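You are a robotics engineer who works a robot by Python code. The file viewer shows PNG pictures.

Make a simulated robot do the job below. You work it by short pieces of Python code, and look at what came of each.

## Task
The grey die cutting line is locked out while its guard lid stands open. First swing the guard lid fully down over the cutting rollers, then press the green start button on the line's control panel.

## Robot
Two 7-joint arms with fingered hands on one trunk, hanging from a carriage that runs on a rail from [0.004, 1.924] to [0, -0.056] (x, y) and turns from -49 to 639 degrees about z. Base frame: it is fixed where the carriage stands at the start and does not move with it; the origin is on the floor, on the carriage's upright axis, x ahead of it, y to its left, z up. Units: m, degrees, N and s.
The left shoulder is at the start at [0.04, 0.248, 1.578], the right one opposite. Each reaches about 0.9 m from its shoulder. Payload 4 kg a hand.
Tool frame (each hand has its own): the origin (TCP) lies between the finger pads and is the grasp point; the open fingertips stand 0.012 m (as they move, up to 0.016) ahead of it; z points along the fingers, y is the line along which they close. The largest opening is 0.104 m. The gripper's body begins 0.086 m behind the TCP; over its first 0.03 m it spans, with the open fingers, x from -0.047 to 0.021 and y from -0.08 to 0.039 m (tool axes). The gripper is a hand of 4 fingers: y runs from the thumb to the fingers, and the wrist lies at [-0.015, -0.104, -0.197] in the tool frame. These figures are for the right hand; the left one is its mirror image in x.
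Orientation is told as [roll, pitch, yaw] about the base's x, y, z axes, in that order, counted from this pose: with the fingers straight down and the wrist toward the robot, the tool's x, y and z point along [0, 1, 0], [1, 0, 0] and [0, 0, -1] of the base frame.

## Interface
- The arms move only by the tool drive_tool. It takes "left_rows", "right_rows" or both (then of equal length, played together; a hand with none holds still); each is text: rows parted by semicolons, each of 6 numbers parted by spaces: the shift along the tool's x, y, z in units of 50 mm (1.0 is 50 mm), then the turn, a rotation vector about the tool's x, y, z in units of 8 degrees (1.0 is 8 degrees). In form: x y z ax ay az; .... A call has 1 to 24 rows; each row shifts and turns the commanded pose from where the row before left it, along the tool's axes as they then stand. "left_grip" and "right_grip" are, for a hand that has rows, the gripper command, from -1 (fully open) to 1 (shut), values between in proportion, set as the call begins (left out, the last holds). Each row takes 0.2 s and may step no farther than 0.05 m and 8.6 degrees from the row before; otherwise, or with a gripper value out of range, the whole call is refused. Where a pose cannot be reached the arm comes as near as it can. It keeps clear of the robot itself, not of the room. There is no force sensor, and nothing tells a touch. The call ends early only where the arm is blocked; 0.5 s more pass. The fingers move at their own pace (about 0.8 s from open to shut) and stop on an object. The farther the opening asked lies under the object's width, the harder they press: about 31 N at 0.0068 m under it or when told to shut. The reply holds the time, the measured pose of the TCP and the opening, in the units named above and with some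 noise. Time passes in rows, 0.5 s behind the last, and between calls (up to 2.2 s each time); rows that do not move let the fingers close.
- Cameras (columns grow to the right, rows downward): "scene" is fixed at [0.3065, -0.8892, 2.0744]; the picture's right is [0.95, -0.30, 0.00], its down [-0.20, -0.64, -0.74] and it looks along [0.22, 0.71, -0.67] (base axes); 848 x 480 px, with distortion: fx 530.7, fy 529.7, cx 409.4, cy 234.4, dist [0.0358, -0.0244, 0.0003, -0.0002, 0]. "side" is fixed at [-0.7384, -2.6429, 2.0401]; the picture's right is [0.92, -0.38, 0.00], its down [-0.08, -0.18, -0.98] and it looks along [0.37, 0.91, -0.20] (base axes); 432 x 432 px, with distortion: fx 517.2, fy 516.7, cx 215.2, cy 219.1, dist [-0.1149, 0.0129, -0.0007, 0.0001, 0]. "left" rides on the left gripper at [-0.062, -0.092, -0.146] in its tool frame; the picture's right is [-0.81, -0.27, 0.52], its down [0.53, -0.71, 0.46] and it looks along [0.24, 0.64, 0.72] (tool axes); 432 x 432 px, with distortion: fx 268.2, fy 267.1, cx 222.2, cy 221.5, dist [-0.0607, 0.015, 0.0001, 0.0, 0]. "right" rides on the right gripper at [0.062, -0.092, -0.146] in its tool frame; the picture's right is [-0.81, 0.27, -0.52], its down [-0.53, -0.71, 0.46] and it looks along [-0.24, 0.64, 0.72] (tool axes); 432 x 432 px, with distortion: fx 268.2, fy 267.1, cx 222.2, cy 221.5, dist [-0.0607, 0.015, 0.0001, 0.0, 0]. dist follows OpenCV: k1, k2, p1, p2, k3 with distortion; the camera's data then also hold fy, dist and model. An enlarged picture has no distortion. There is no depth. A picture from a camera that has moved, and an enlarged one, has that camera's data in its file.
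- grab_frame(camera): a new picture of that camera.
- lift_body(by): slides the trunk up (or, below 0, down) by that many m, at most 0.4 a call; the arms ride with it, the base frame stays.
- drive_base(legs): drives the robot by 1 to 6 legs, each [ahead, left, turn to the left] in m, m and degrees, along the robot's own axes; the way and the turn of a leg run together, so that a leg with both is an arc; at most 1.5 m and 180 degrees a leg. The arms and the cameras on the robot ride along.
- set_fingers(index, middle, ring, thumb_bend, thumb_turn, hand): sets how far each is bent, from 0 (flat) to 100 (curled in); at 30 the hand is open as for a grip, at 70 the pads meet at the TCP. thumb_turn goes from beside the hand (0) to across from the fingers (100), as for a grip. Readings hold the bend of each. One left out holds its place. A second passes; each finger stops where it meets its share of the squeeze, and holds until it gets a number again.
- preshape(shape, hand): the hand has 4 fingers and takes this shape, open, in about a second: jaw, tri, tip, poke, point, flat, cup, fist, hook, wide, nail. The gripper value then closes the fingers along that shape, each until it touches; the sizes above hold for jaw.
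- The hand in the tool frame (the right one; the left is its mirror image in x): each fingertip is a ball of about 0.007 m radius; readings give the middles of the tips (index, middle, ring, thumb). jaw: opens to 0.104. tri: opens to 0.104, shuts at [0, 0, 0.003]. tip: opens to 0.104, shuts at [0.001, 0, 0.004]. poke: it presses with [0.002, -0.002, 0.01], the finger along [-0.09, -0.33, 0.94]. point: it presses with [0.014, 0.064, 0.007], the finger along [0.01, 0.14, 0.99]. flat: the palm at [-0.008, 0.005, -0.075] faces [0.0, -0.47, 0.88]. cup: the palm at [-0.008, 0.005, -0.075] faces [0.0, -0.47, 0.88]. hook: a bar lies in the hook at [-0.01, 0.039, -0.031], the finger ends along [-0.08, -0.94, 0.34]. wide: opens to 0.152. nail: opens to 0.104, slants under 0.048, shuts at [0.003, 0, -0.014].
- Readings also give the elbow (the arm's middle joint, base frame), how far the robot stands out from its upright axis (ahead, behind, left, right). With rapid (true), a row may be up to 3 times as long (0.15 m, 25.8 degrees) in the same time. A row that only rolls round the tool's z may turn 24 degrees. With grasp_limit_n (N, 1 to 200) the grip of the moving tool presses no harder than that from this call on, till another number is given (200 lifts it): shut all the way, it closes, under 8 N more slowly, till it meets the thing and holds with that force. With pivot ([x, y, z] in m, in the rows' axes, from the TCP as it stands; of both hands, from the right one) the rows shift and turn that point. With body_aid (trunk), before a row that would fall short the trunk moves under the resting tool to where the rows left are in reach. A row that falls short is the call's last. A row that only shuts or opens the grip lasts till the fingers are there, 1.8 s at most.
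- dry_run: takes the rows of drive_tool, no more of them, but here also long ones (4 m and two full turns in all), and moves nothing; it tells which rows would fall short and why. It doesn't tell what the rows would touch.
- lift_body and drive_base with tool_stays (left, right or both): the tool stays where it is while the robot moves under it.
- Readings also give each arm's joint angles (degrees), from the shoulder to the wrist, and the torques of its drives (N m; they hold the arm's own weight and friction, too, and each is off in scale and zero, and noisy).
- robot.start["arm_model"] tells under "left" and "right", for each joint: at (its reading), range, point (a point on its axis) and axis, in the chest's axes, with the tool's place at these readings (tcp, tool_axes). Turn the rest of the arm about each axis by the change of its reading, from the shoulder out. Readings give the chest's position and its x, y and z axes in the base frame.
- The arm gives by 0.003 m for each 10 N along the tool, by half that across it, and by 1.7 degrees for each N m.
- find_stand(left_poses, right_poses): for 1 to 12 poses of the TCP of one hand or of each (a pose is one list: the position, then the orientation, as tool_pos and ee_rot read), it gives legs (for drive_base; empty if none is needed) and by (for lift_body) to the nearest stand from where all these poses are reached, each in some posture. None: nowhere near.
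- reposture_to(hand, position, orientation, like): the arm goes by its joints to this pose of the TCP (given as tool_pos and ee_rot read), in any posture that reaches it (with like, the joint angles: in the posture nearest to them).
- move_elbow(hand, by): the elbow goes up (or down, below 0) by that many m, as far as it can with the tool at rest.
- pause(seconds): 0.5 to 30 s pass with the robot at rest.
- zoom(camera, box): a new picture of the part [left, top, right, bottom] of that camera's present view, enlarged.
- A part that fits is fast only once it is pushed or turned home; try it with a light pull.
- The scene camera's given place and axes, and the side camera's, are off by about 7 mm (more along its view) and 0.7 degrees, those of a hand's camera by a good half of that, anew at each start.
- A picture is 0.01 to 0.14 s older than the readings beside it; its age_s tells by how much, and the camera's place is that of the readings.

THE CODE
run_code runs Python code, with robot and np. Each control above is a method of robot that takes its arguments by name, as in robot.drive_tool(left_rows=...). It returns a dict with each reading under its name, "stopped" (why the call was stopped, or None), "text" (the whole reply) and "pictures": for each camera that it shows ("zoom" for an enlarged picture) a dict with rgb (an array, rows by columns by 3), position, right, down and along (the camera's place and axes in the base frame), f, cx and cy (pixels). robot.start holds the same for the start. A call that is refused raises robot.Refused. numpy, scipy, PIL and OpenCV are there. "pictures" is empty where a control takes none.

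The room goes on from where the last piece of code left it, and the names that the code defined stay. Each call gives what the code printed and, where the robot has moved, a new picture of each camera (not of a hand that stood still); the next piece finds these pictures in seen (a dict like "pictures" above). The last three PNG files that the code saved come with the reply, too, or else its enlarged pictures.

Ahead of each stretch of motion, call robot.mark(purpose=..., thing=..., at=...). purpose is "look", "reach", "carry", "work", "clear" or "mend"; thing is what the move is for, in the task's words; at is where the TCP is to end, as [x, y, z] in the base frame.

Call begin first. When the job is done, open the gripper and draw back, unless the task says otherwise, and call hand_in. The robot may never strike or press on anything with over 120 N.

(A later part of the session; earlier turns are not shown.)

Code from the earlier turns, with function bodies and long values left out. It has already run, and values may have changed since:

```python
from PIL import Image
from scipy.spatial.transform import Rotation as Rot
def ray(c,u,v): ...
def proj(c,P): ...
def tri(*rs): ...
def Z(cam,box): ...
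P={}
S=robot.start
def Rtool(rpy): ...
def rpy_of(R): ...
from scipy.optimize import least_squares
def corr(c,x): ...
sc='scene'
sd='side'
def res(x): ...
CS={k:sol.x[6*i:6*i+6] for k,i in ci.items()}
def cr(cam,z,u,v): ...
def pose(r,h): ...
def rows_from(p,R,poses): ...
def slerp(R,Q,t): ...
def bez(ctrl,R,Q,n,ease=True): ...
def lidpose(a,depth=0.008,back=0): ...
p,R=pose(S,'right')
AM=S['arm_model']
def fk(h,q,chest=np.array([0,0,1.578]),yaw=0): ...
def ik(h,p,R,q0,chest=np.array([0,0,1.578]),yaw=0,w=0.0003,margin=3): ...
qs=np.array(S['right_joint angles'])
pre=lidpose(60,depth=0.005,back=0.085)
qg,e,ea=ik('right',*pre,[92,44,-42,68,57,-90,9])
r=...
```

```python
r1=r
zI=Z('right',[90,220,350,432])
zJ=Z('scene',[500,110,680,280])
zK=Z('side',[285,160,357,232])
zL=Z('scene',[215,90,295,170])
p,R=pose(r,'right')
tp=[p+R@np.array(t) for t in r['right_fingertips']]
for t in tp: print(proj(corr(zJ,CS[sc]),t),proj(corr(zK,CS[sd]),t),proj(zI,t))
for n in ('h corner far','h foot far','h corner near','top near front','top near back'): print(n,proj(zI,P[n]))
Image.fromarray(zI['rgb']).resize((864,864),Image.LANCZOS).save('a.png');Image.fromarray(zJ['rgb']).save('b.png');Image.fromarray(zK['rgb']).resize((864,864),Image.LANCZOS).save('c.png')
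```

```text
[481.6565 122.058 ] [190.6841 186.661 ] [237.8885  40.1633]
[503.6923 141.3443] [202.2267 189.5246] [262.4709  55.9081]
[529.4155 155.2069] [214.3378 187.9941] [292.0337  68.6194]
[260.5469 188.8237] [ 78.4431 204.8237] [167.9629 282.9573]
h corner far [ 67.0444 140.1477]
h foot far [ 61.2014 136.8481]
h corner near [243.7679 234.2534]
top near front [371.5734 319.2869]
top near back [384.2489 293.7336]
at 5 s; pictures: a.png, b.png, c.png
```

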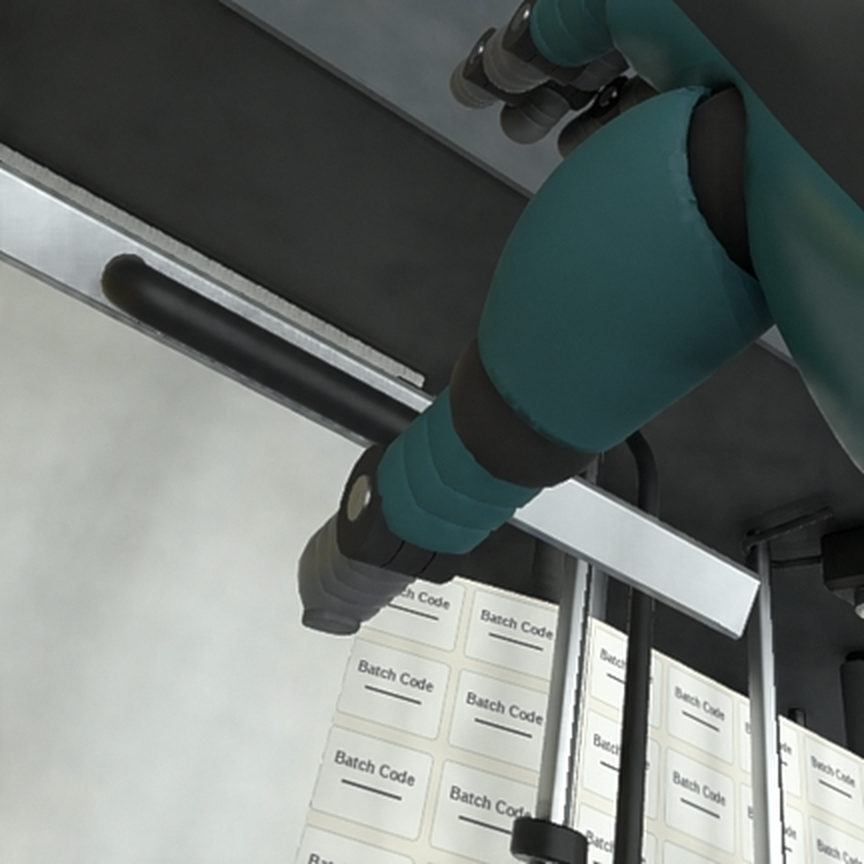

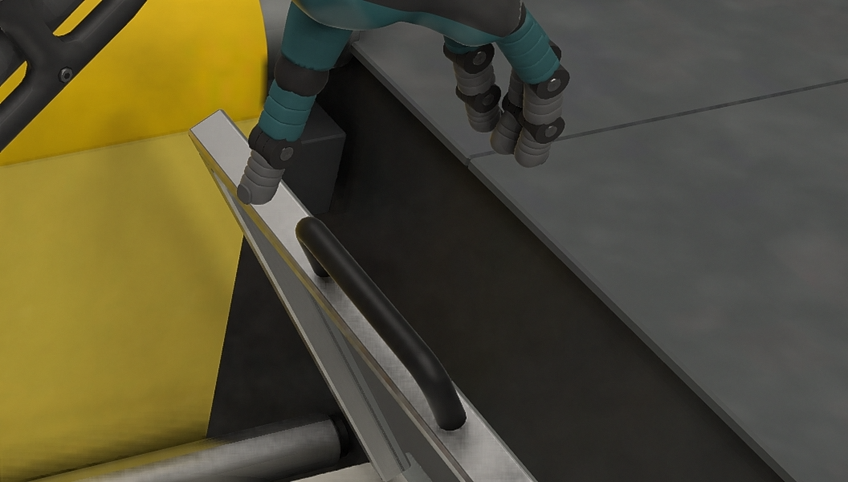

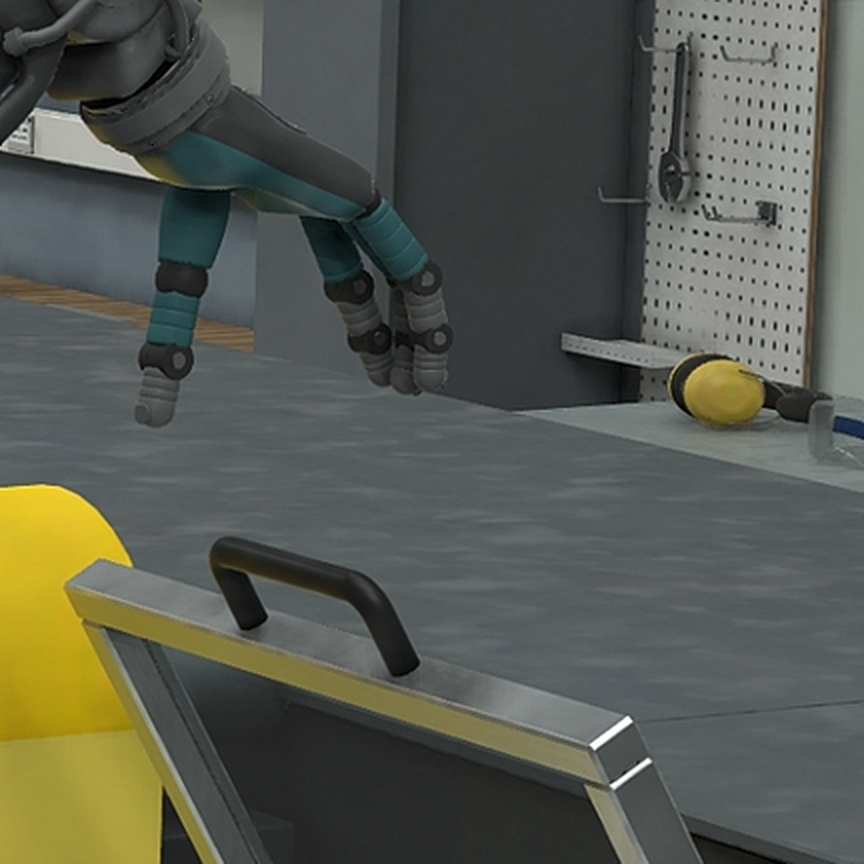

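```python
def line_xz(rs):
    A=[];b=[]
    for o,d in rs:
        n=np.array([d[2],-d[0]]);n/=np.linalg.norm(n);A.append(n);b.append(n@o[[0,2]])
    s=np.linalg.lstsq(np.array(A),np.array(b),rcond=None)[0]
    return s,np.array(A)@s-np.array(b)
print(line_xz([cr(sd,zK,144,283.5),cr(sc,zJ,365,293),ray(zI,140,182)]))
print(line_xz([cr(sd,zK,144,283.5),cr(sc,zJ,365,293)]))
path=[lidpose(60,depth=0.005)]+[lidpose(a,depth=0.005) for a in np.arange(57,-3.1,-3)]
d=robot.dry_run(right_rows=rows_from(p,R,path));print(d['text'])
Image.fromarray(zL['rgb']).save('a.png')
```

```text
(array([0.69  , 1.5929]), array([-0.0002,  0.0007, -0.0006]))
(array([0.6915, 1.5922]), array([0., 0.]))
every row is in reach
right fingertips at the last pose, as now bent (base frame): [[0.493, -0.407, 1.221], [0.494, -0.424, 1.222], [0.491, -0.441, 1.224], [0.448, -0.413, 1.113]]
at 5 s; pictures: scene, side, a.png
```

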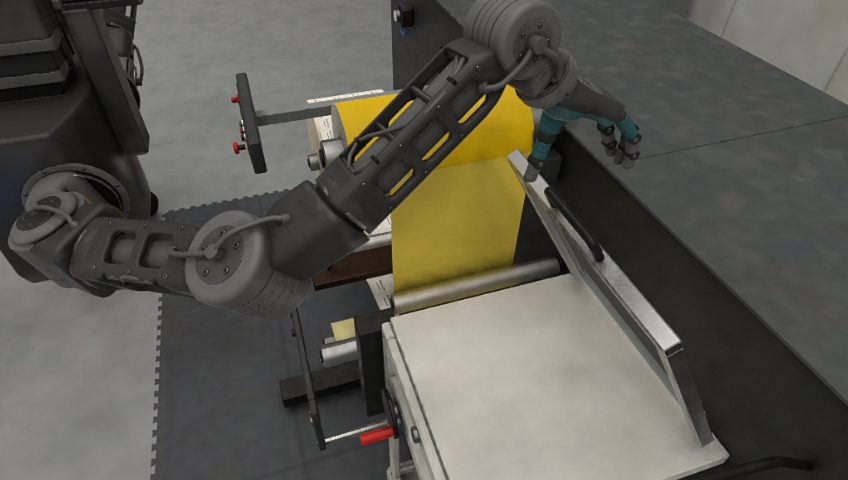

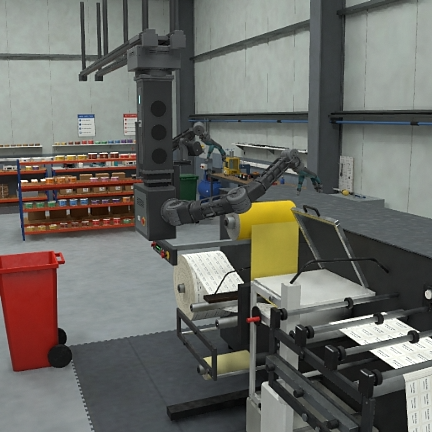

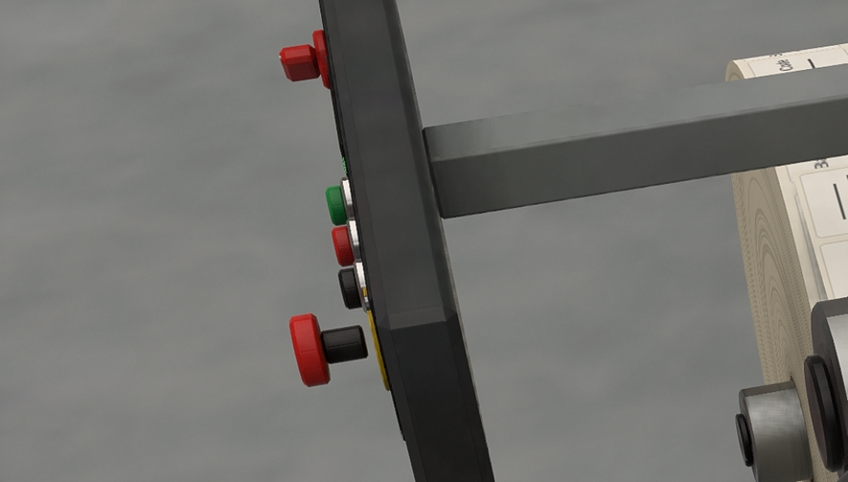

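```python
RAD=0.459;DEP=0.006
g=lidpose(60,depth=DEP)
robot.mark(purpose='reach',thing='guard lid handle',at=[float(v) for v in g[0]])
r=robot.drive_tool(right_rows=rows_from(p,R,bez([p,g[0]],R,g[1],5)),right_grip=0.05)
print(r['stopped'],r['right_tool_pos'],r['right_ee_rot'],r['right_finger_gap'],r['right_joint torques'])
if not r['stopped'] and np.linalg.norm(np.array(r['right_tool_pos'])-g[0])<0.004:
    r=robot.drive_tool(right_rows='0 0 0 0 0 0',right_grip=1)
    print(r['text'])
zJ2=Z('scene',[520,150,640,270]);zK2=Z('side',[285,180,345,240])
```

```text
None [0.6922, -0.4112, 1.5857] [-0.4, -5.3, -0.1] 0.0477 [16.53, 0.05, 7.58, 1.54, -0.05, 0.51, 0.07]
clock: 8.8
left_tool_pos: [0.4861, 0.3502, 1.7826]
left_ee_rot: [0.0, 0.0, 0.0]
left_finger_gap: 0.1036
left_shape: jaw
left_bend: [30.0, 30.0, 30.0, 30.0, 97.0]
left_fingertips: [[-0.0062, 0.0587, 0.0038], [0.0106, 0.0583, 0.0037], [0.0274, 0.06, 0.0005], [0.0001, -0.059, 0.0021]]
left_joint angles: [-16.5, 127.4, 55.6, 85.1, 111.4, -88.1, 25.7]
left_joint torques: [9.6, 10.24, 5.6, -4.25, -0.4, 0.77, 0.09]
left_elbow: [0.1192, 0.4924, 1.7845]
right_tool_pos: [0.6899, -0.4124, 1.5799]
right_ee_rot: [-0.5, -4.8, -0.1]
right_finger_gap: 0.0019
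right_shape: jaw
right_bend: [71.0, 72.0, 70.0, 69.0, 100.0]
right_fingertips: [[0.0061, 0.0051, 0.0029], [-0.0106, 0.0043, 0.0016], [-0.0283, 0.0073, -0.0003], [-0.0005, -0.005, 0.001]]
right_joint angles: [96.3, 52.3, -68.1, 69.8, 72.1, -76.2, 15.4]
right_joint torques: [22.39, -1.08, 11.3, 2.05, -0.24, 1.86, 0.05]
right_elbow: [0.2567, -0.4883, 1.6136]
right joints allow a turn about the tool's z of: [100.0, -50.0]
trunk travel left (down, up): [-0.7, 0.063]
robot x, y, heading: [0.0001, -0.0008, 0.3]
stands out: [0.734, 0.094, 0.569, 0.561]
chest position: [-0.0013, 0.0007, 1.5795]
chest axes: [[1.0, -0.0001, -0.001], [0.0001, 1.0, 0.0005], [0.001, -0.0005, 1.0]]
at 9 s; pictures: scene, right, side, 034_zoom.png, 035_zoom.png
```

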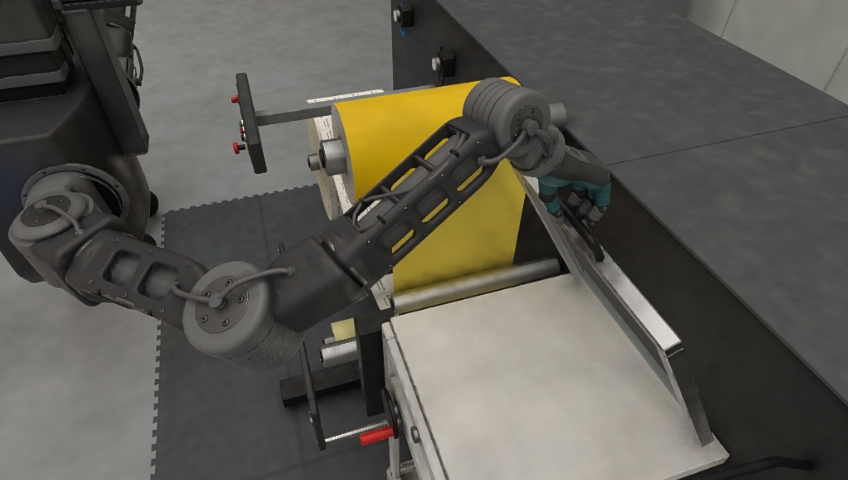

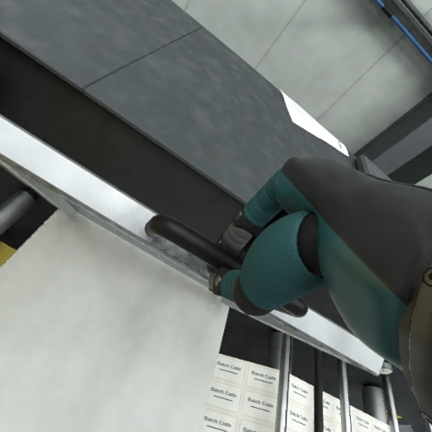

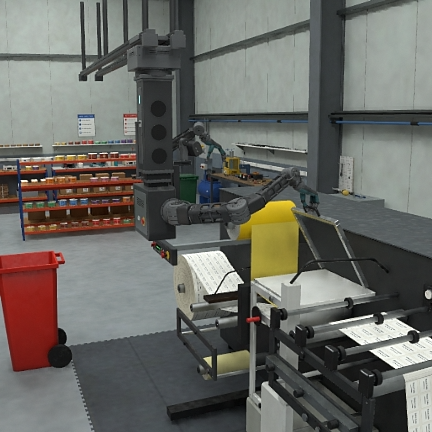

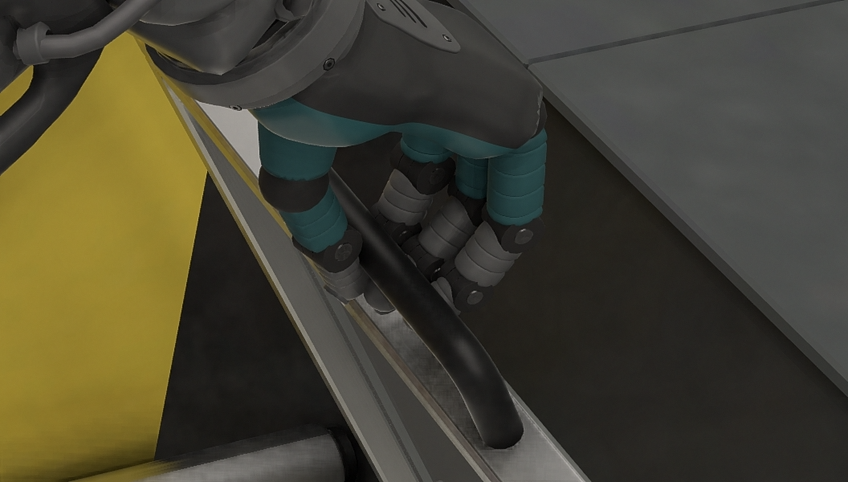

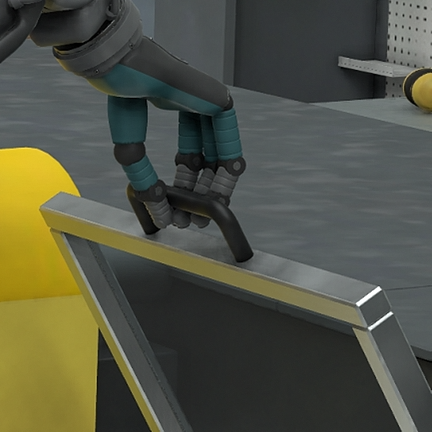

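```python
DEP=0.014
cp,cR=np.array([0.692,-0.411,1.586]),g[1]
angs=[59,57,54,50.5,46.5,42.5,38.5,34.5,30.5,26.5,22.5,18.5,15,12,9.5,7.5,6]
path=[lidpose(a,depth=(0.011 if i==0 else DEP)) for i,a in enumerate(angs)]
robot.mark(purpose='work',thing='guard lid',at=[float(v) for v in lidpose(0,depth=DEP)[0]])
r=robot.drive_tool(right_rows=rows_from(cp,cR,path))
cp,cR=path[-1]
print(cp,rpy_of(cR));print(r['text'])
zJ3=Z('scene',[340,250,760,480]);zK3=Z('side',[225,245,385,345])
```

```text
[ 0.4755 -0.41    1.2358] [  0. -59.   0.]
clock: 12.6
left_tool_pos: [0.4867, 0.3501, 1.7826]
left_ee_rot: [0.0, 0.0, 0.0]
left_finger_gap: 0.1036
left_shape: jaw
left_bend: [30.0, 30.0, 30.0, 30.0, 97.0]
left_fingertips: [[-0.0062, 0.0587, 0.0038], [0.0106, 0.0583, 0.0037], [0.0274, 0.06, 0.0005], [0.0001, -0.059, 0.0021]]
left_joint angles: [-16.6, 127.1, 55.6, 85.6, 111.2, -87.9, 25.9]
left_joint torques: [9.62, 10.25, 5.75, -4.63, -0.37, 0.71, 0.05]
left_elbow: [0.1184, 0.4953, 1.7833]
right_tool_pos: [0.4789, -0.4111, 1.2371]
right_ee_rot: [0.0, -59.4, 0.3]
right_finger_gap: 0.0003
right_shape: jaw
right_bend: [70.0, 73.0, 72.0, 73.0, 100.0]
right_fingertips: [[0.006, 0.0056, 0.0039], [-0.0108, 0.0, 0.001], [-0.0266, 0.003, -0.0021], [0.0, 0.0014, -0.0006]]
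right_joint angles: [59.4, 81.6, -118.7, 110.7, -74.8, -70.3, 150.2]
right_joint torques: [4.39, 7.3, 4.94, 1.39, -0.17, -0.76, -0.02]
right_elbow: [0.0979, -0.5634, 1.5328]
right joints allow a turn about the tool's z of: [50.0, -90.0]
trunk travel left (down, up): [-0.7, 0.063]
robot x, y, heading: [0.0001, -0.0008, 0.3]
stands out: [0.563, 0.094, 0.57, 0.635]
chest position: [-0.0006, 0.0011, 1.5813]
chest axes: [[1.0, -0.0001, 0.0003], [0.0001, 1.0, 0.0002], [-0.0003, -0.0002, 1.0]]
at 13 s; pictures: scene, right, side, 038_zoom.png, 039_zoom.png
```

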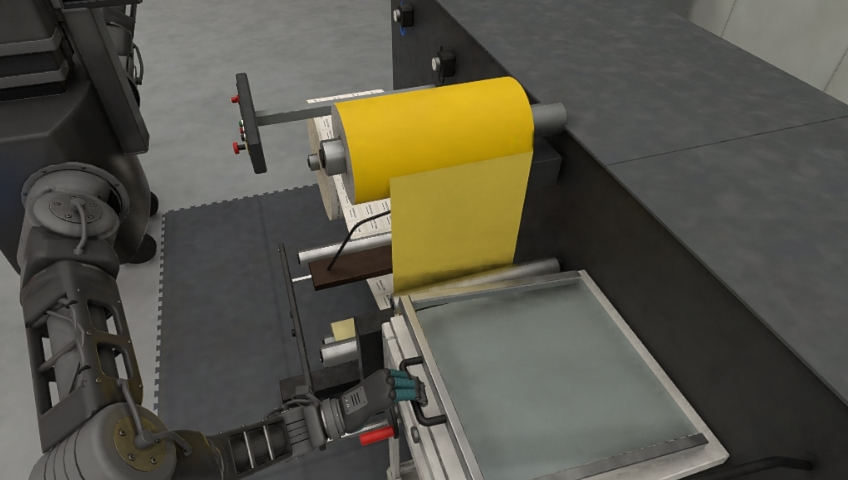

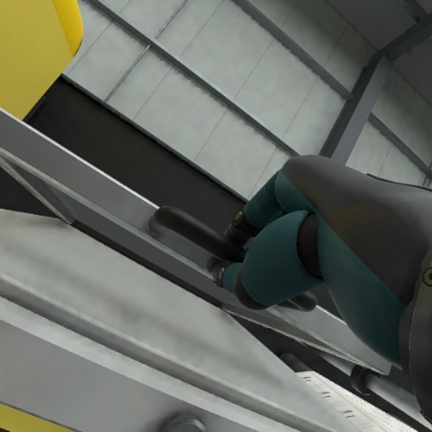

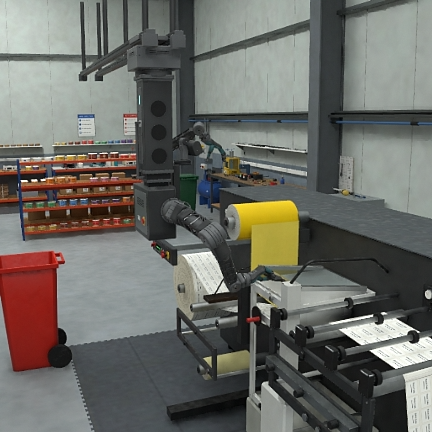

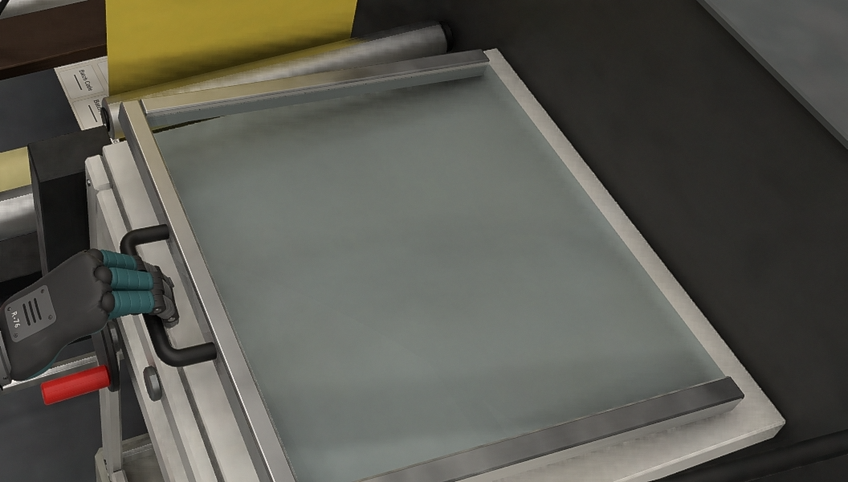

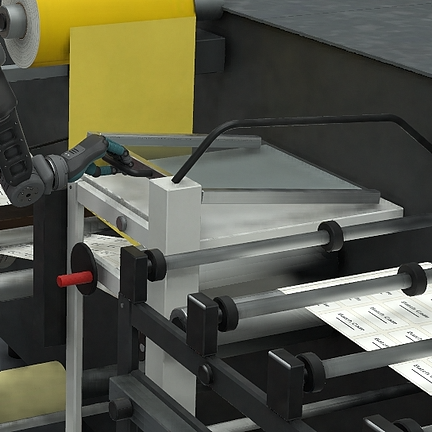

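```python
zM=Z('side',[325,270,397,342]);zN=Z('scene',[660,410,760,480]);zO=Z('side',[235,250,307,322])
```

```text
at 13 s; pictures: 041_zoom.png, 042_zoom.png, 043_zoom.png
```

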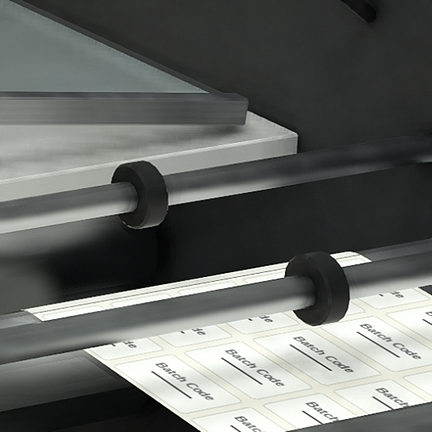

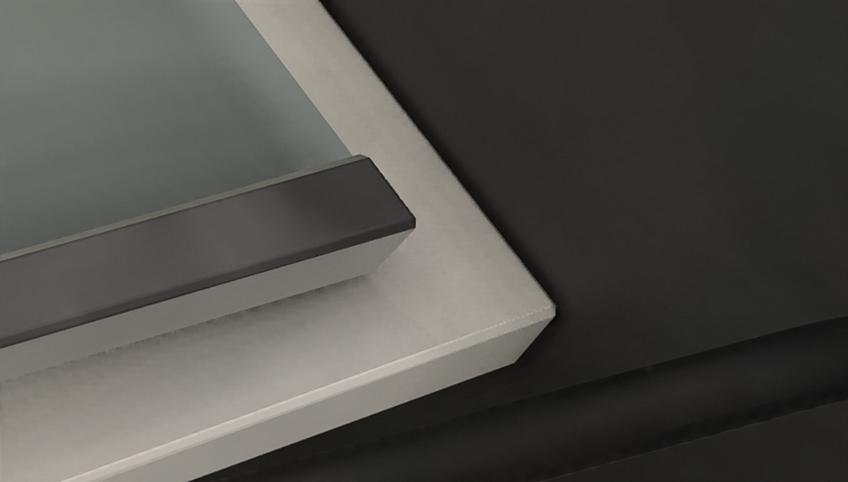

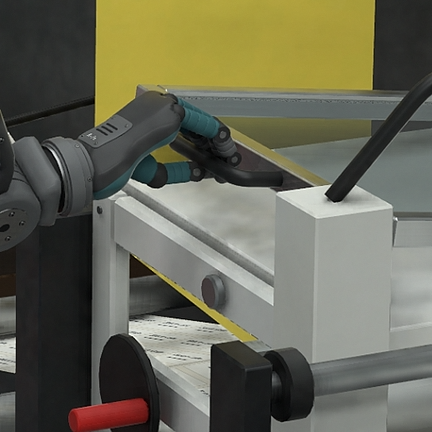

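```python
print('rear top',tri(cr(sd,zM,248,99),cr(sc,zN,416,224)))
print('rear bot',tri(cr(sd,zM,245,123),cr(sc,zN,373,272)))
print('plate',tri(cr(sd,zM,298,135),cr(sc,zN,556,312)))
print('h foot near',tri(cr(sd,zO,281,179),cr(sc,zJ3,214,351)))
print('h corner near',tri(cr(sd,zO,238,177),cr(sc,zJ3,168,357)))
print('far front top',tri(cr(sd,zO,138,88),cr(sc,zJ3,122,102)))
```

```text
rear top (array([ 0.9176, -0.63  ,  1.2022]), [0.0005, 0.0005])
rear bot (array([ 0.9146, -0.6308,  1.1806]), [0.0, 0.0])
plate (array([ 0.9575, -0.6501,  1.1702]), [0.0004, 0.0004])
h foot near (array([ 0.5034, -0.4793,  1.2456]), [0.0011, 0.0011])
h corner near (array([ 0.4647, -0.4753,  1.251 ]), [0.0008, 0.0008])
far front top (array([ 0.5086, -0.2049,  1.2514]), [0.0005, 0.0005])
at 13 s; pictures: none, as the robot has not moved
```

```python
H2=np.array([0.9215,-0.41,1.190]);bar0=np.array([0.464,-0.41,1.251])
def swing(da,extra):
    A=Rot.from_euler('y',-da,degrees=True).as_matrix();B=Rot.from_euler('y',-extra,degrees=True).as_matrix()
    q=bar0+B@(cp-bar0)
    return H2+A@(q-H2),A@B@cR
path=[swing(da,4*da/7.9) for da in (1.5,3.4,5.1,6.4,7.3,7.9)]
print(path[-1][0],rpy_of(path[-1][1]))
print(robot.dry_run(right_rows=rows_from(cp,cR,path))['text'])
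robot.mark(purpose='work',thing='guard lid',at=[float(v) for v in path[-1][0]])
r=robot.drive_tool(right_rows=rows_from(cp,cR,path))
cp,cR=path[-1]
print(r['text'])
zO2=Z('side',[235,250,307,322]);zJ4=Z('scene',[350,310,530,480]);zP2=Z('side',[145,232,181,268])
```

```text
[ 0.4744 -0.41    1.175 ] [  0.  -70.9   0. ]
every row is in reach
right fingertips at the last pose, as now bent (base frame): [[0.48, -0.406, 1.179], [0.475, -0.423, 1.174], [0.473, -0.439, 1.179], [0.474, -0.412, 1.176]]
clock: 14.1
left_tool_pos: [0.4868, 0.3499, 1.783]
left_ee_rot: [0.0, -0.1, 0.0]
left_finger_gap: 0.1036
left_shape: jaw
left_bend: [30.0, 30.0, 30.0, 30.0, 97.0]
left_fingertips: [[-0.0062, 0.0587, 0.0038], [0.0106, 0.0583, 0.0037], [0.0274, 0.06, 0.0005], [0.0001, -0.059, 0.0021]]
left_joint angles: [-16.6, 127.1, 55.6, 85.5, 111.2, -88.0, 25.8]
left_joint torques: [9.55, 9.49, 5.65, -4.02, -0.43, 0.83, 0.1]
left_elbow: [0.1184, 0.4953, 1.7833]
right_tool_pos: [0.4777, -0.4119, 1.1774]
right_ee_rot: [0.1, -71.2, -0.3]
right_finger_gap: 0.0003
right_shape: jaw
right_bend: [69.0, 73.0, 72.0, 74.0, 100.0]
right_fingertips: [[0.0071, 0.0054, 0.0052], [-0.0116, -0.002, 0.001], [-0.0271, 0.0007, -0.0019], [0.0, 0.0008, 0.0003]]
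right_joint angles: [48.2, 65.0, -118.6, 90.5, -77.7, -91.1, 157.7]
right_joint torques: [3.96, 7.85, 1.11, 1.8, -0.08, -0.12, -0.01]
right_elbow: [0.1492, -0.531, 1.461]
right joints allow a turn about the tool's z of: [30.0, -130.0]
trunk travel left (down, up): [-0.7, 0.063]
robot x, y, heading: [0.0001, -0.0008, 0.3]
stands out: [0.563, 0.094, 0.57, 0.603]
chest position: [-0.0003, 0.0009, 1.5814]
chest axes: [[1.0, 0.0, 0.0007], [0.0, 1.0, -0.0002], [-0.0007, 0.0002, 1.0]]
at 14 s; pictures: scene, right, side, 046_zoom.png, 047_zoom.png, 048_zoom.png
```

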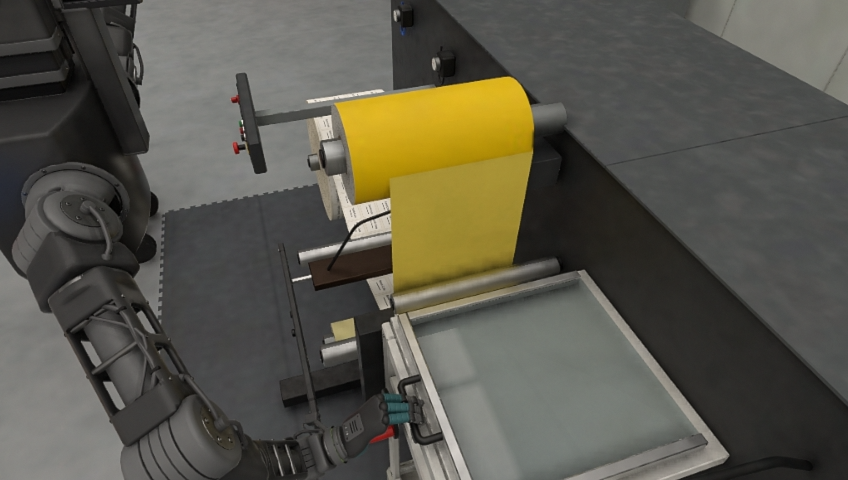

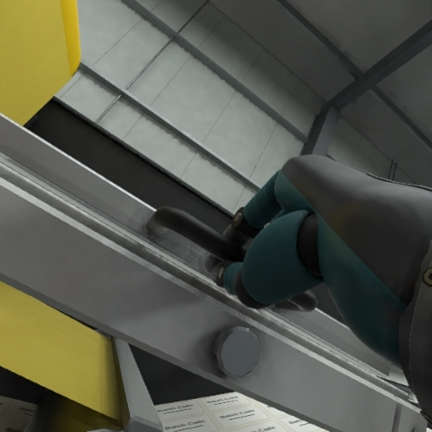

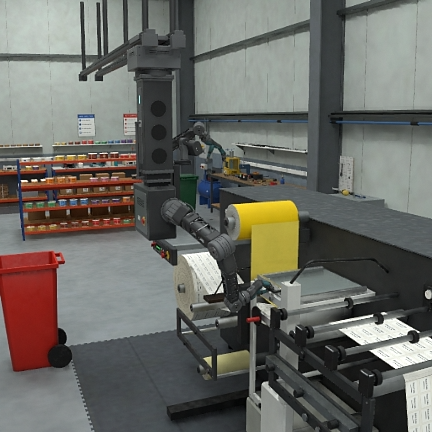

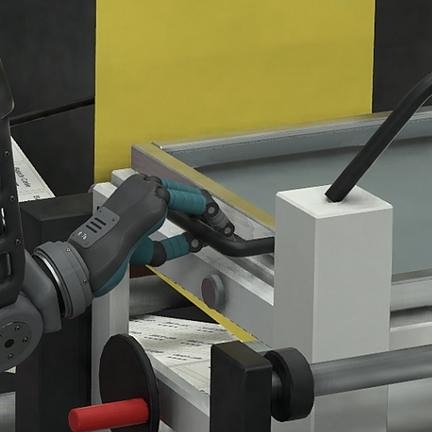

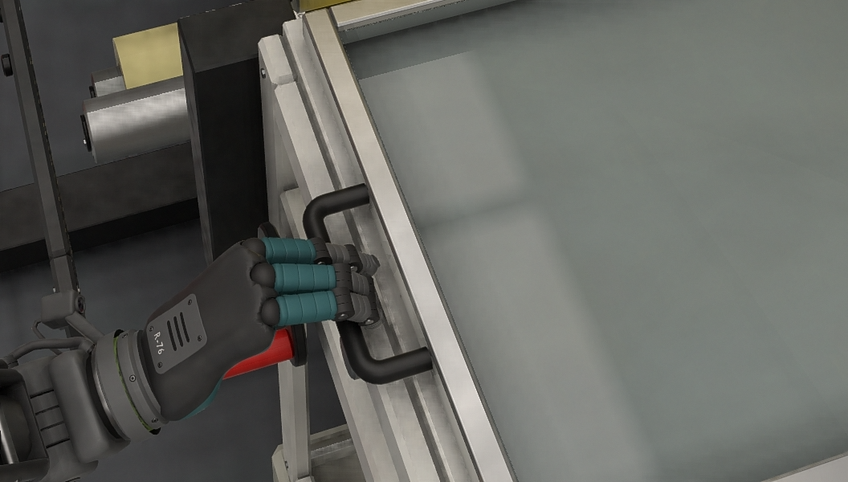

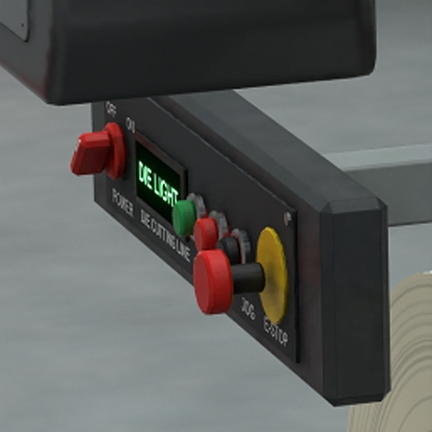

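```python
print('far front top',tri(cr(sd,zO2,132,146),cr(sc,zJ4,304,14)))
print('h corner near',tri(cr(sd,zO2,235,249),cr(sc,zJ4,371,372)))
print('rail corner',tri(cr(sd,zO2,93,187),cr(sc,zJ4,259,41)))
print('green',tri(cr(sd,zP2,181,217),cr(sc,zL,329,206)))
print('red',tri(cr(sd,zP2,203,234),cr(sc,zL,335,247)))
print('estop',tri(cr(sd,zP2,204,282),cr(sc,zL,297,351)))
print('power',tri(cr(sd,zP2,76,152),cr(sc,zL,283,64)))
print('box top near front',tri(cr(sd,zP2,322,208),cr(sc,zL,388,325)))
zM2=Z('side',[275,260,385,330]);zS=Z('right',[0,100,260,360]);zT=Z('scene',[440,380,740,480])
```

```text
far front top (array([ 0.5023, -0.2072,  1.1969]), [0.0003, 0.0003])
h corner near (array([ 0.4631, -0.4761,  1.1882]), [0.0006, 0.0006])
rail corner (array([ 0.4715, -0.1893,  1.1558]), [0.0001, 0.0001])
green (array([0.2457, 0.8173, 1.1177]), [0.0009, 0.0009])
red (array([0.2453, 0.7695, 1.1187]), [0.0008, 0.0008])
estop (array([0.217 , 0.6716, 1.1166]), [0.0007, 0.0007])
power (array([0.2318, 0.9999, 1.1166]), [0.0001, 0.0001])
box top near front (array([0.2668, 0.595 , 1.1719]), [0.0018, 0.0018])
at 14 s; pictures: 050_zoom.png, 051_zoom.png, 052_zoom.png
```

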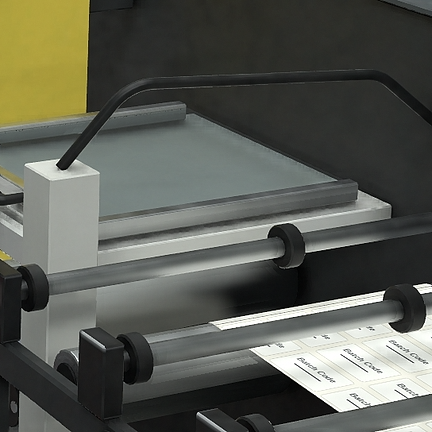

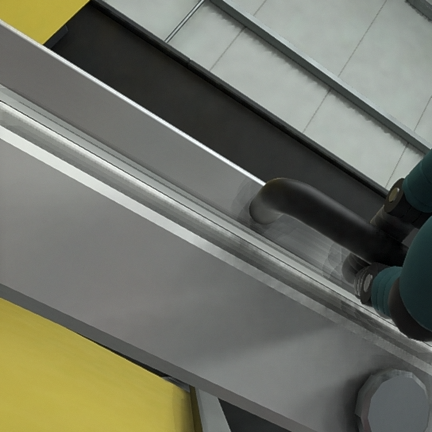

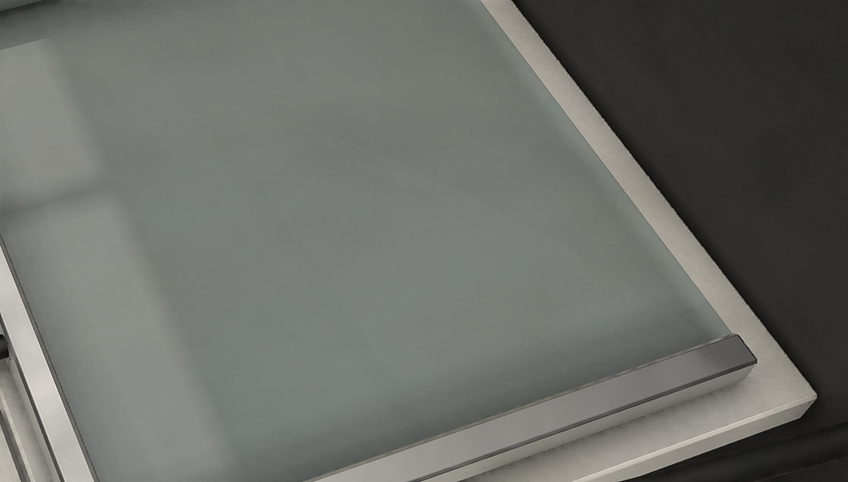

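```python
G=np.array([0.2457,0.817,1.118]);TIP=np.array([-0.002,-0.002,0.010])
lp,lR=pose(r,'left')
Rb=np.array([[0,0,-1],[0,1,0],[1,0,0]],float).T
def Rpress(roll,yaw): return Rot.from_euler('x',-roll,degrees=True).as_matrix()@Rot.from_euler('z',yaw,degrees=True).as_matrix()@Rb
for roll in (-30,0,30):
  for yaw in (5,15):
    Q=Rpress(roll,yaw)
    pre_l=G-Q@TIP-np.array([0.07,0,0]); end=G-Q@TIP+np.array([0.008,0,0])
    path=bez([lp,np.array([0.42,0.62,1.62]),np.array([0.14,0.80,1.36]),pre_l],lR,Q,20)
    d=robot.dry_run(left_rows=rows_from(lp,lR,path+[(end,Q)]))
    q=r['left_joint angles']
    for pp,QQ in path[1::2]: q,e,ea=ik('left',pp,QQ,q)
    print(roll,yaw,np.round(Q[:,1],2),round(np.degrees(Rot.from_matrix(lR.T@Q).magnitude())),d['text'].split('\n')[0],np.round(q),round(e,4),fk('left',q)[2][3])
```

```text
-30 5 [-0.09  0.86  0.5 ] 108 left hand would fall short: row 19, 20, 21 (row 19: the arm is stretched; short by 0.024 m and 3.0 degrees; the last pose is in reach with the trunk moved by -0.15 m; with body_aid the robot looks for a place from which the rows are in reach) [ -3.  36. 116.  10. 107. -79. -74.] 0.0169 [0.0121 0.4635 1.3348]
-30 15 [-0.26  0.84  0.48] 116 left hand would fall short: row 19, 20, 21 (row 19: the arm is stretched; short by 0.013 m and 2.0 degrees; the last pose is in reach with the trunk moved by -0.15 m; with body_aid the robot looks for a place from which the rows are in reach) [ -1.  34. 117.  10. 114. -78. -78.] 0.0136 [0.0229 0.4529 1.3249]
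0 5 [-0.09  1.    0.  ] 123 every row is in reach [  1.  24. 109.  39.  95. -64. -32.] 0.0 [0.0373 0.4069 1.2933]
0 15 [-0.26  0.97  0.  ] 129 every row is in reach [  7.  16. 110.  52.  95. -56. -30.] 0.0 [0.0676 0.3643 1.2746]
30 5 [-0.09  0.86 -0.5 ] 140 every row is in reach [ -1.  17. 100.  59.  73. -58.  19.] 0.0 [0.0294 0.3746 1.2777]
30 15 [-0.26  0.84 -0.48] 145 every row is in reach [  2.  10.  98.  71.  64. -50.  28.] 0.0 [0.0455 0.3366 1.2643]
at 14 s; pictures: scene, side
```

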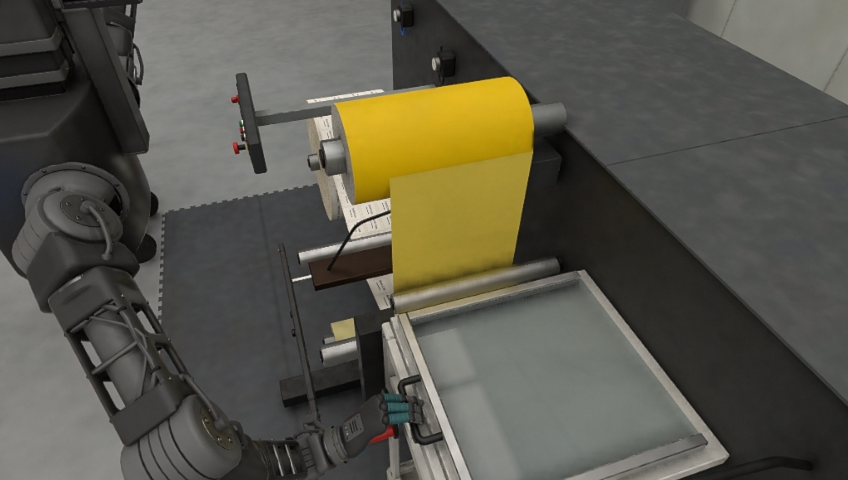

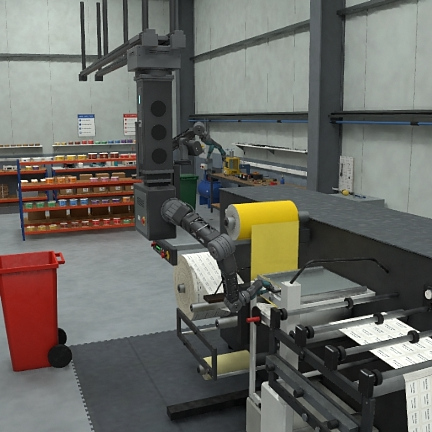

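```python
robot.mark(purpose='clear',thing='guard lid handle',at=[0.37,-0.41,1.21])
r=robot.set_fingers(index=48,middle=48,ring=48,thumb_bend=66,hand='right')
print(r['text'])
zO3=Z('side',[235,250,307,322]);zJ5=Z('scene',[350,310,530,480]);zS2=Z('right',[120,160,330,370])
```

```text
clock: 15.3
left_tool_pos: [0.4867, 0.3499, 1.7825]
left_ee_rot: [0.0, 0.0, 0.0]
left_finger_gap: 0.1036
left_shape: jaw
left_bend: [30.0, 30.0, 30.0, 30.0, 97.0]
left_fingertips: [[-0.0062, 0.0587, 0.0038], [0.0106, 0.0583, 0.0037], [0.0274, 0.06, 0.0005], [0.0001, -0.059, 0.0021]]
left_joint angles: [-16.6, 127.1, 55.6, 85.6, 111.2, -88.0, 25.8]
left_joint torques: [9.54, 10.46, 5.72, -4.67, -0.37, 0.72, 0.06]
left_elbow: [0.1184, 0.4953, 1.7833]
right_tool_pos: [0.4751, -0.4106, 1.1786]
right_ee_rot: [-0.3, -71.4, 0.1]
right_finger_gap: 0.0286
right_shape: fingers
right_bend: [48.0, 51.0, 49.0, 68.0, 100.0]
right_fingertips: [[0.0085, 0.0333, 0.0077], [-0.0186, 0.0293, 0.0072], [-0.0306, 0.034, 0.0016], [-0.0029, -0.0101, 0.0033]]
right_joint angles: [48.1, 65.2, -118.6, 90.8, -77.8, -91.3, 157.5]
right_joint torques: [4.71, 7.17, 1.76, 1.0, 0.16, 0.39, 0.06]
right_elbow: [0.1503, -0.5334, 1.4619]
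trunk travel left (down, up): [-0.7, 0.063]
robot x, y, heading: [0.0001, -0.0008, 0.3]
stands out: [0.563, 0.094, 0.57, 0.604]
chest position: [-0.0006, 0.0008, 1.5812]
chest axes: [[1.0, -0.0001, 0.0003], [0.0001, 1.0, -0.0003], [-0.0003, 0.0003, 1.0]]
at 15 s; pictures: scene, right, side, 061_zoom.png, 062_zoom.png, 063_zoom.png
```

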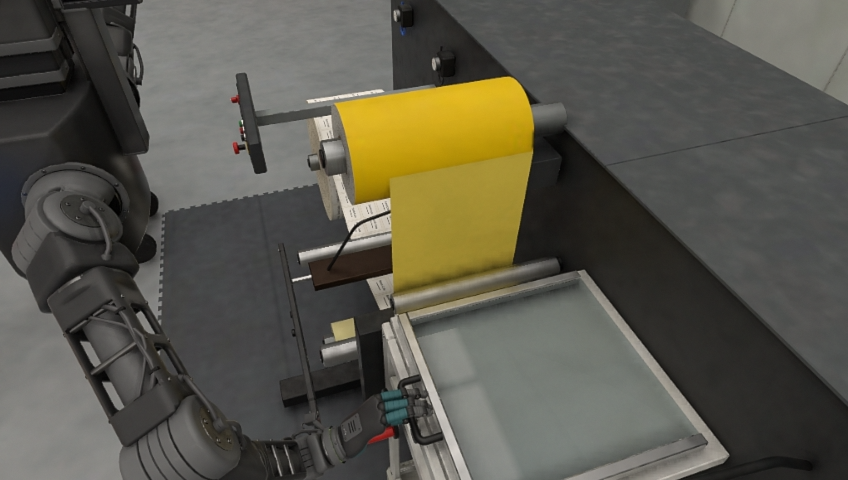

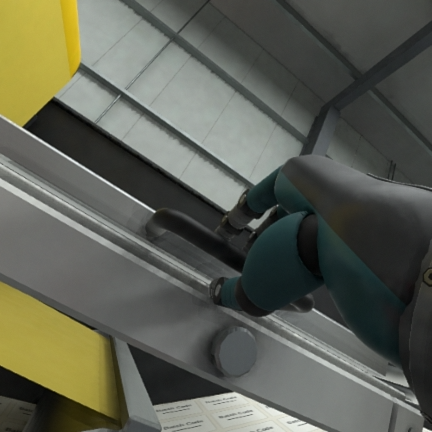

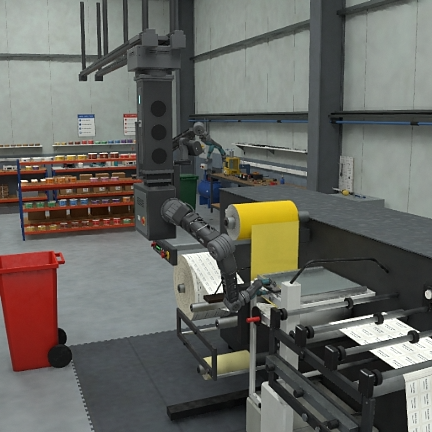

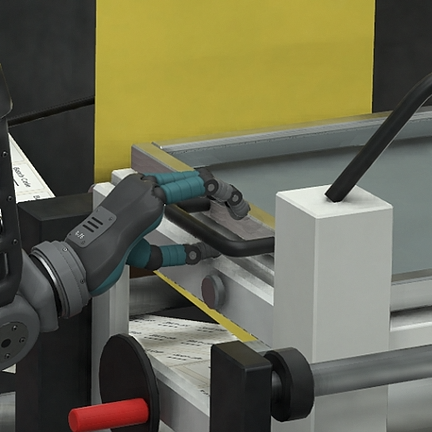

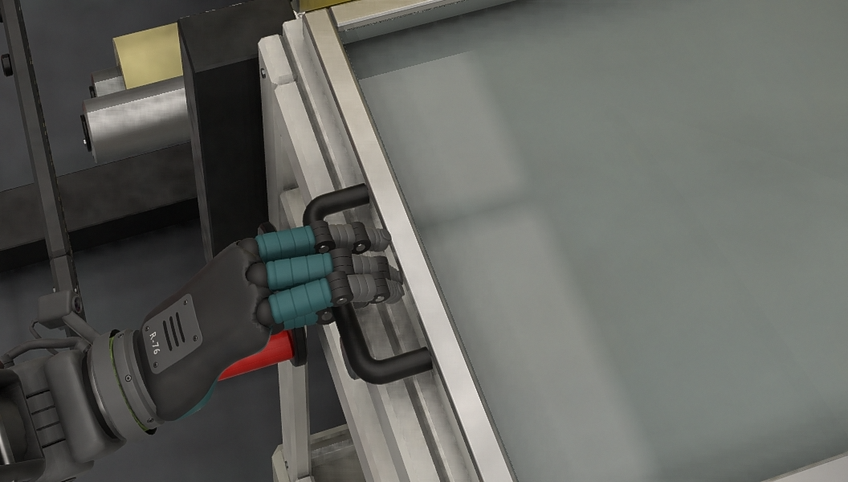

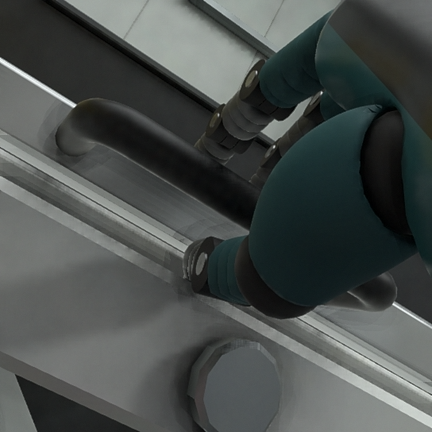

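```python
Q=Rpress(10,12)
pre_l=G-Q@TIP-np.array([0.065,0,0])
lp,lR=pose(r,'left')
lpath=bez([lp,np.array([0.40,0.62,1.62]),np.array([0.13,0.80,1.34]),pre_l],lR,Q,22)
rpts=[(0.467,1.180),(0.450,1.180),(0.427,1.181),(0.402,1.186),(0.382,1.196),(0.372,1.205),(0.37,1.21)]
rpath=[(np.array([x,-0.41,z]),cR) for x,z in rpts];rpath+= [rpath[-1]]*(len(lpath)-len(rpath))
def boxd(p,lo,hi): return np.linalg.norm(np.maximum(np.maximum(np.array(lo)-p,p-np.array(hi)),0))
hand=[np.array([x,y,z]) for x in(-.025,.047) for y in(-.068,.074) for z in(-.129,.012)]+[np.array([-.062,-.092,-.146]),np.array([.015,-.104,-.197])]
pp=lp
for a,B in lpath:
    dm=min(min(boxd(a+B@h,[.245,.59,1.05],[.32,1.07,1.185]),boxd(a+B@h,[.21,.645,1.09],[.26,.70,1.145]),boxd(a+B@h,[.41,-.12,1.3],[.9,.2,1.6])) for h in hand)
    print(a,round(np.linalg.norm(a-pp),3),round(dm,3));pp=a
print(robot.dry_run(left_rows=rows_from(lp,lR,lpath),right_rows=rows_from(cp,cR,rpath))['text'])
```

```text
[0.48   0.3696 1.7703] 0.024 0.211
[0.4663 0.4044 1.7473] 0.044 0.216
[0.451  0.4378 1.7232] 0.044 0.226
[0.4344 0.4699 1.6982] 0.044 0.241
[0.4166 0.5006 1.6723] 0.044 0.261
[0.398  0.53   1.6455] 0.044 0.283
[0.3786 0.5581 1.618 ] 0.044 0.309
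[0.3588 0.5851 1.5896] 0.044 0.335
[0.3386 0.611  1.5604] 0.044 0.319
[0.3183 0.6357 1.5303] 0.044 0.286
[0.2979 0.6592 1.4993] 0.044 0.253
[0.2778 0.6817 1.4673] 0.044 0.221
[0.2582 0.703  1.4344] 0.044 0.189
[0.2392 0.7231 1.4003] 0.044 0.158
[0.2212 0.742  1.3649] 0.044 0.129
[0.2046 0.7594 1.3282] 0.044 0.102
[0.19   0.7753 1.29  ] 0.044 0.079
[0.1781 0.7894 1.2501] 0.044 0.066
[0.1698 0.8012 1.2087] 0.044 0.048
[0.1664 0.8103 1.1659] 0.044 0.048
[0.168  0.8149 1.1334] 0.033 0.048
[0.1705 0.8165 1.1161] 0.018 0.048
every row is in reach
left fingertips at the last pose, as now bent (base frame): [[0.161, 0.873, 1.112], [0.162, 0.871, 1.095], [0.158, 0.868, 1.078], [0.185, 0.759, 1.126]]
right fingertips at the last pose, as now bent (base frame): [[0.387, -0.404, 1.239], [0.386, -0.43, 1.235], [0.381, -0.442, 1.242], [0.369, -0.415, 1.199]]
at 15 s; pictures: scene, side
```

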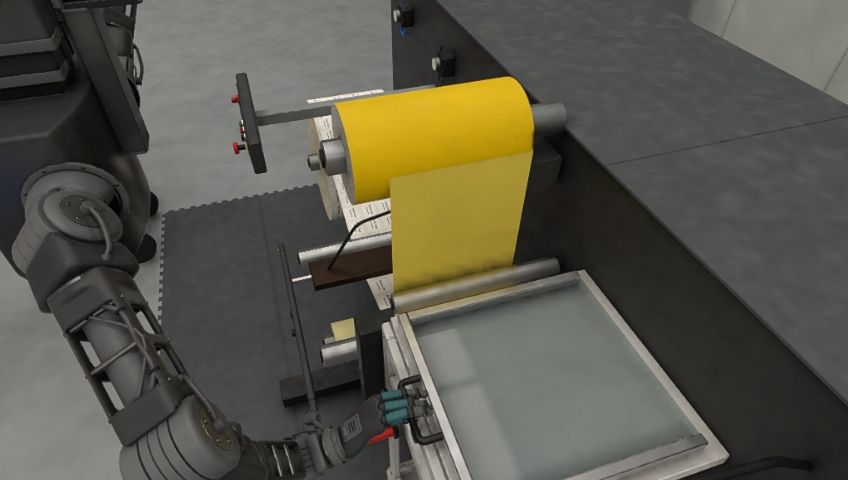

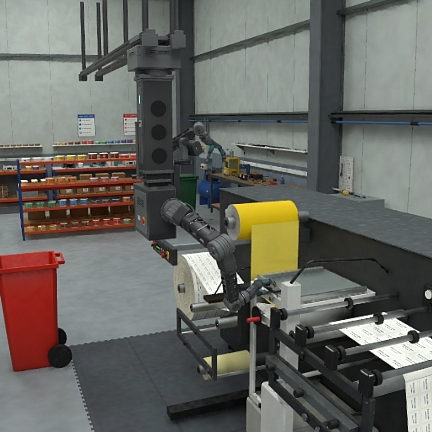

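```python
robot.mark(purpose='clear',thing='guard lid handle',at=[0.37,-0.41,1.21])
rp=[rpath[i] for i in (0,1,2,3,4,6)]
r=robot.drive_tool(right_rows=rows_from(cp,cR,rp));cp,cR=rp[-1]
print(r['stopped'],r['right_tool_pos'],r['right_ee_rot'])
if not r['stopped'] and np.linalg.norm(np.array(r['right_tool_pos'])-cp)<0.005:
    robot.mark(purpose='reach',thing='green start button',at=[float(v) for v in pre_l])
    r=robot.drive_tool(left_rows=rows_from(lp,lR,lpath),right_rows=';'.join(['0 0 0 0 0 0']*len(lpath)),right_grip=-1)
    print(r['stopped'],r['left_tool_pos'],r['left_ee_rot'],rpy_of(Q))
    if not r['stopped']:
        r=robot.preshape(shape='poke',hand='left')
    print(r['text'])
zO4=Z('side',[235,250,307,322]);zL2=Z('scene',[185,85,285,175]);zU=Z('left',[100,100,340,340])
```

```text
None [0.3693, -0.4133, 1.2103] [-0.8, -71.0, 0.4]
None [0.1713, 0.8138, 1.1137] [-88.2, 9.5, 102.0] [-87.9005   9.7793 102.1796]
clock: 23.4
left_tool_pos: [0.171, 0.8133, 1.1137]
left_ee_rot: [-88.1, 9.6, 102.0]
left_finger_gap: 0.0001
left_shape: poke
left_bend: [66.0, 92.0, 92.0, 100.0, 94.0]
left_fingertips: [[-0.0008, 0.0067, 0.0048], [0.0092, -0.0022, -0.0452], [0.0249, -0.0061, -0.0503], [-0.0111, 0.0005, -0.0402]]
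left_joint angles: [8.6, 15.1, 110.3, 57.9, 80.6, -56.2, -13.0]
left_joint torques: [0.18, 13.72, -2.13, 6.5, 0.61, -0.23, -0.04]
left_elbow: [0.0731, 0.3574, 1.2743]
right_tool_pos: [0.3695, -0.4137, 1.2103]
right_ee_rot: [-0.5, -71.0, 0.3]
right_finger_gap: 0.0981
right_shape: jaw
right_bend: [30.0, 30.0, 30.0, 34.0, 97.0]
right_fingertips: [[0.0059, 0.0585, 0.0025], [-0.0112, 0.0588, 0.0049], [-0.0268, 0.06, -0.0003], [0.0006, -0.0602, 0.0015]]
right_joint angles: [42.8, 77.5, -121.0, 106.4, -86.7, -98.0, 152.5]
right_joint torques: [3.82, 9.84, 3.28, 1.89, -0.29, -0.66, 0.11]
right_elbow: [0.097, -0.5578, 1.4992]
trunk travel left (down, up): [-0.7, 0.063]
robot x, y, heading: [0.0001, -0.0008, 0.3]
stands out: [0.403, 0.094, 0.851, 0.63]
chest position: [0.0002, -0.0005, 1.5774]
chest axes: [[1.0, 0.0, 0.0], [0.0, 1.0, 0.0], [0.0, 0.0, 1.0]]
at 23 s; pictures: scene, right, left, side, 070_zoom.png, 071_zoom.png, 072_zoom.png
```

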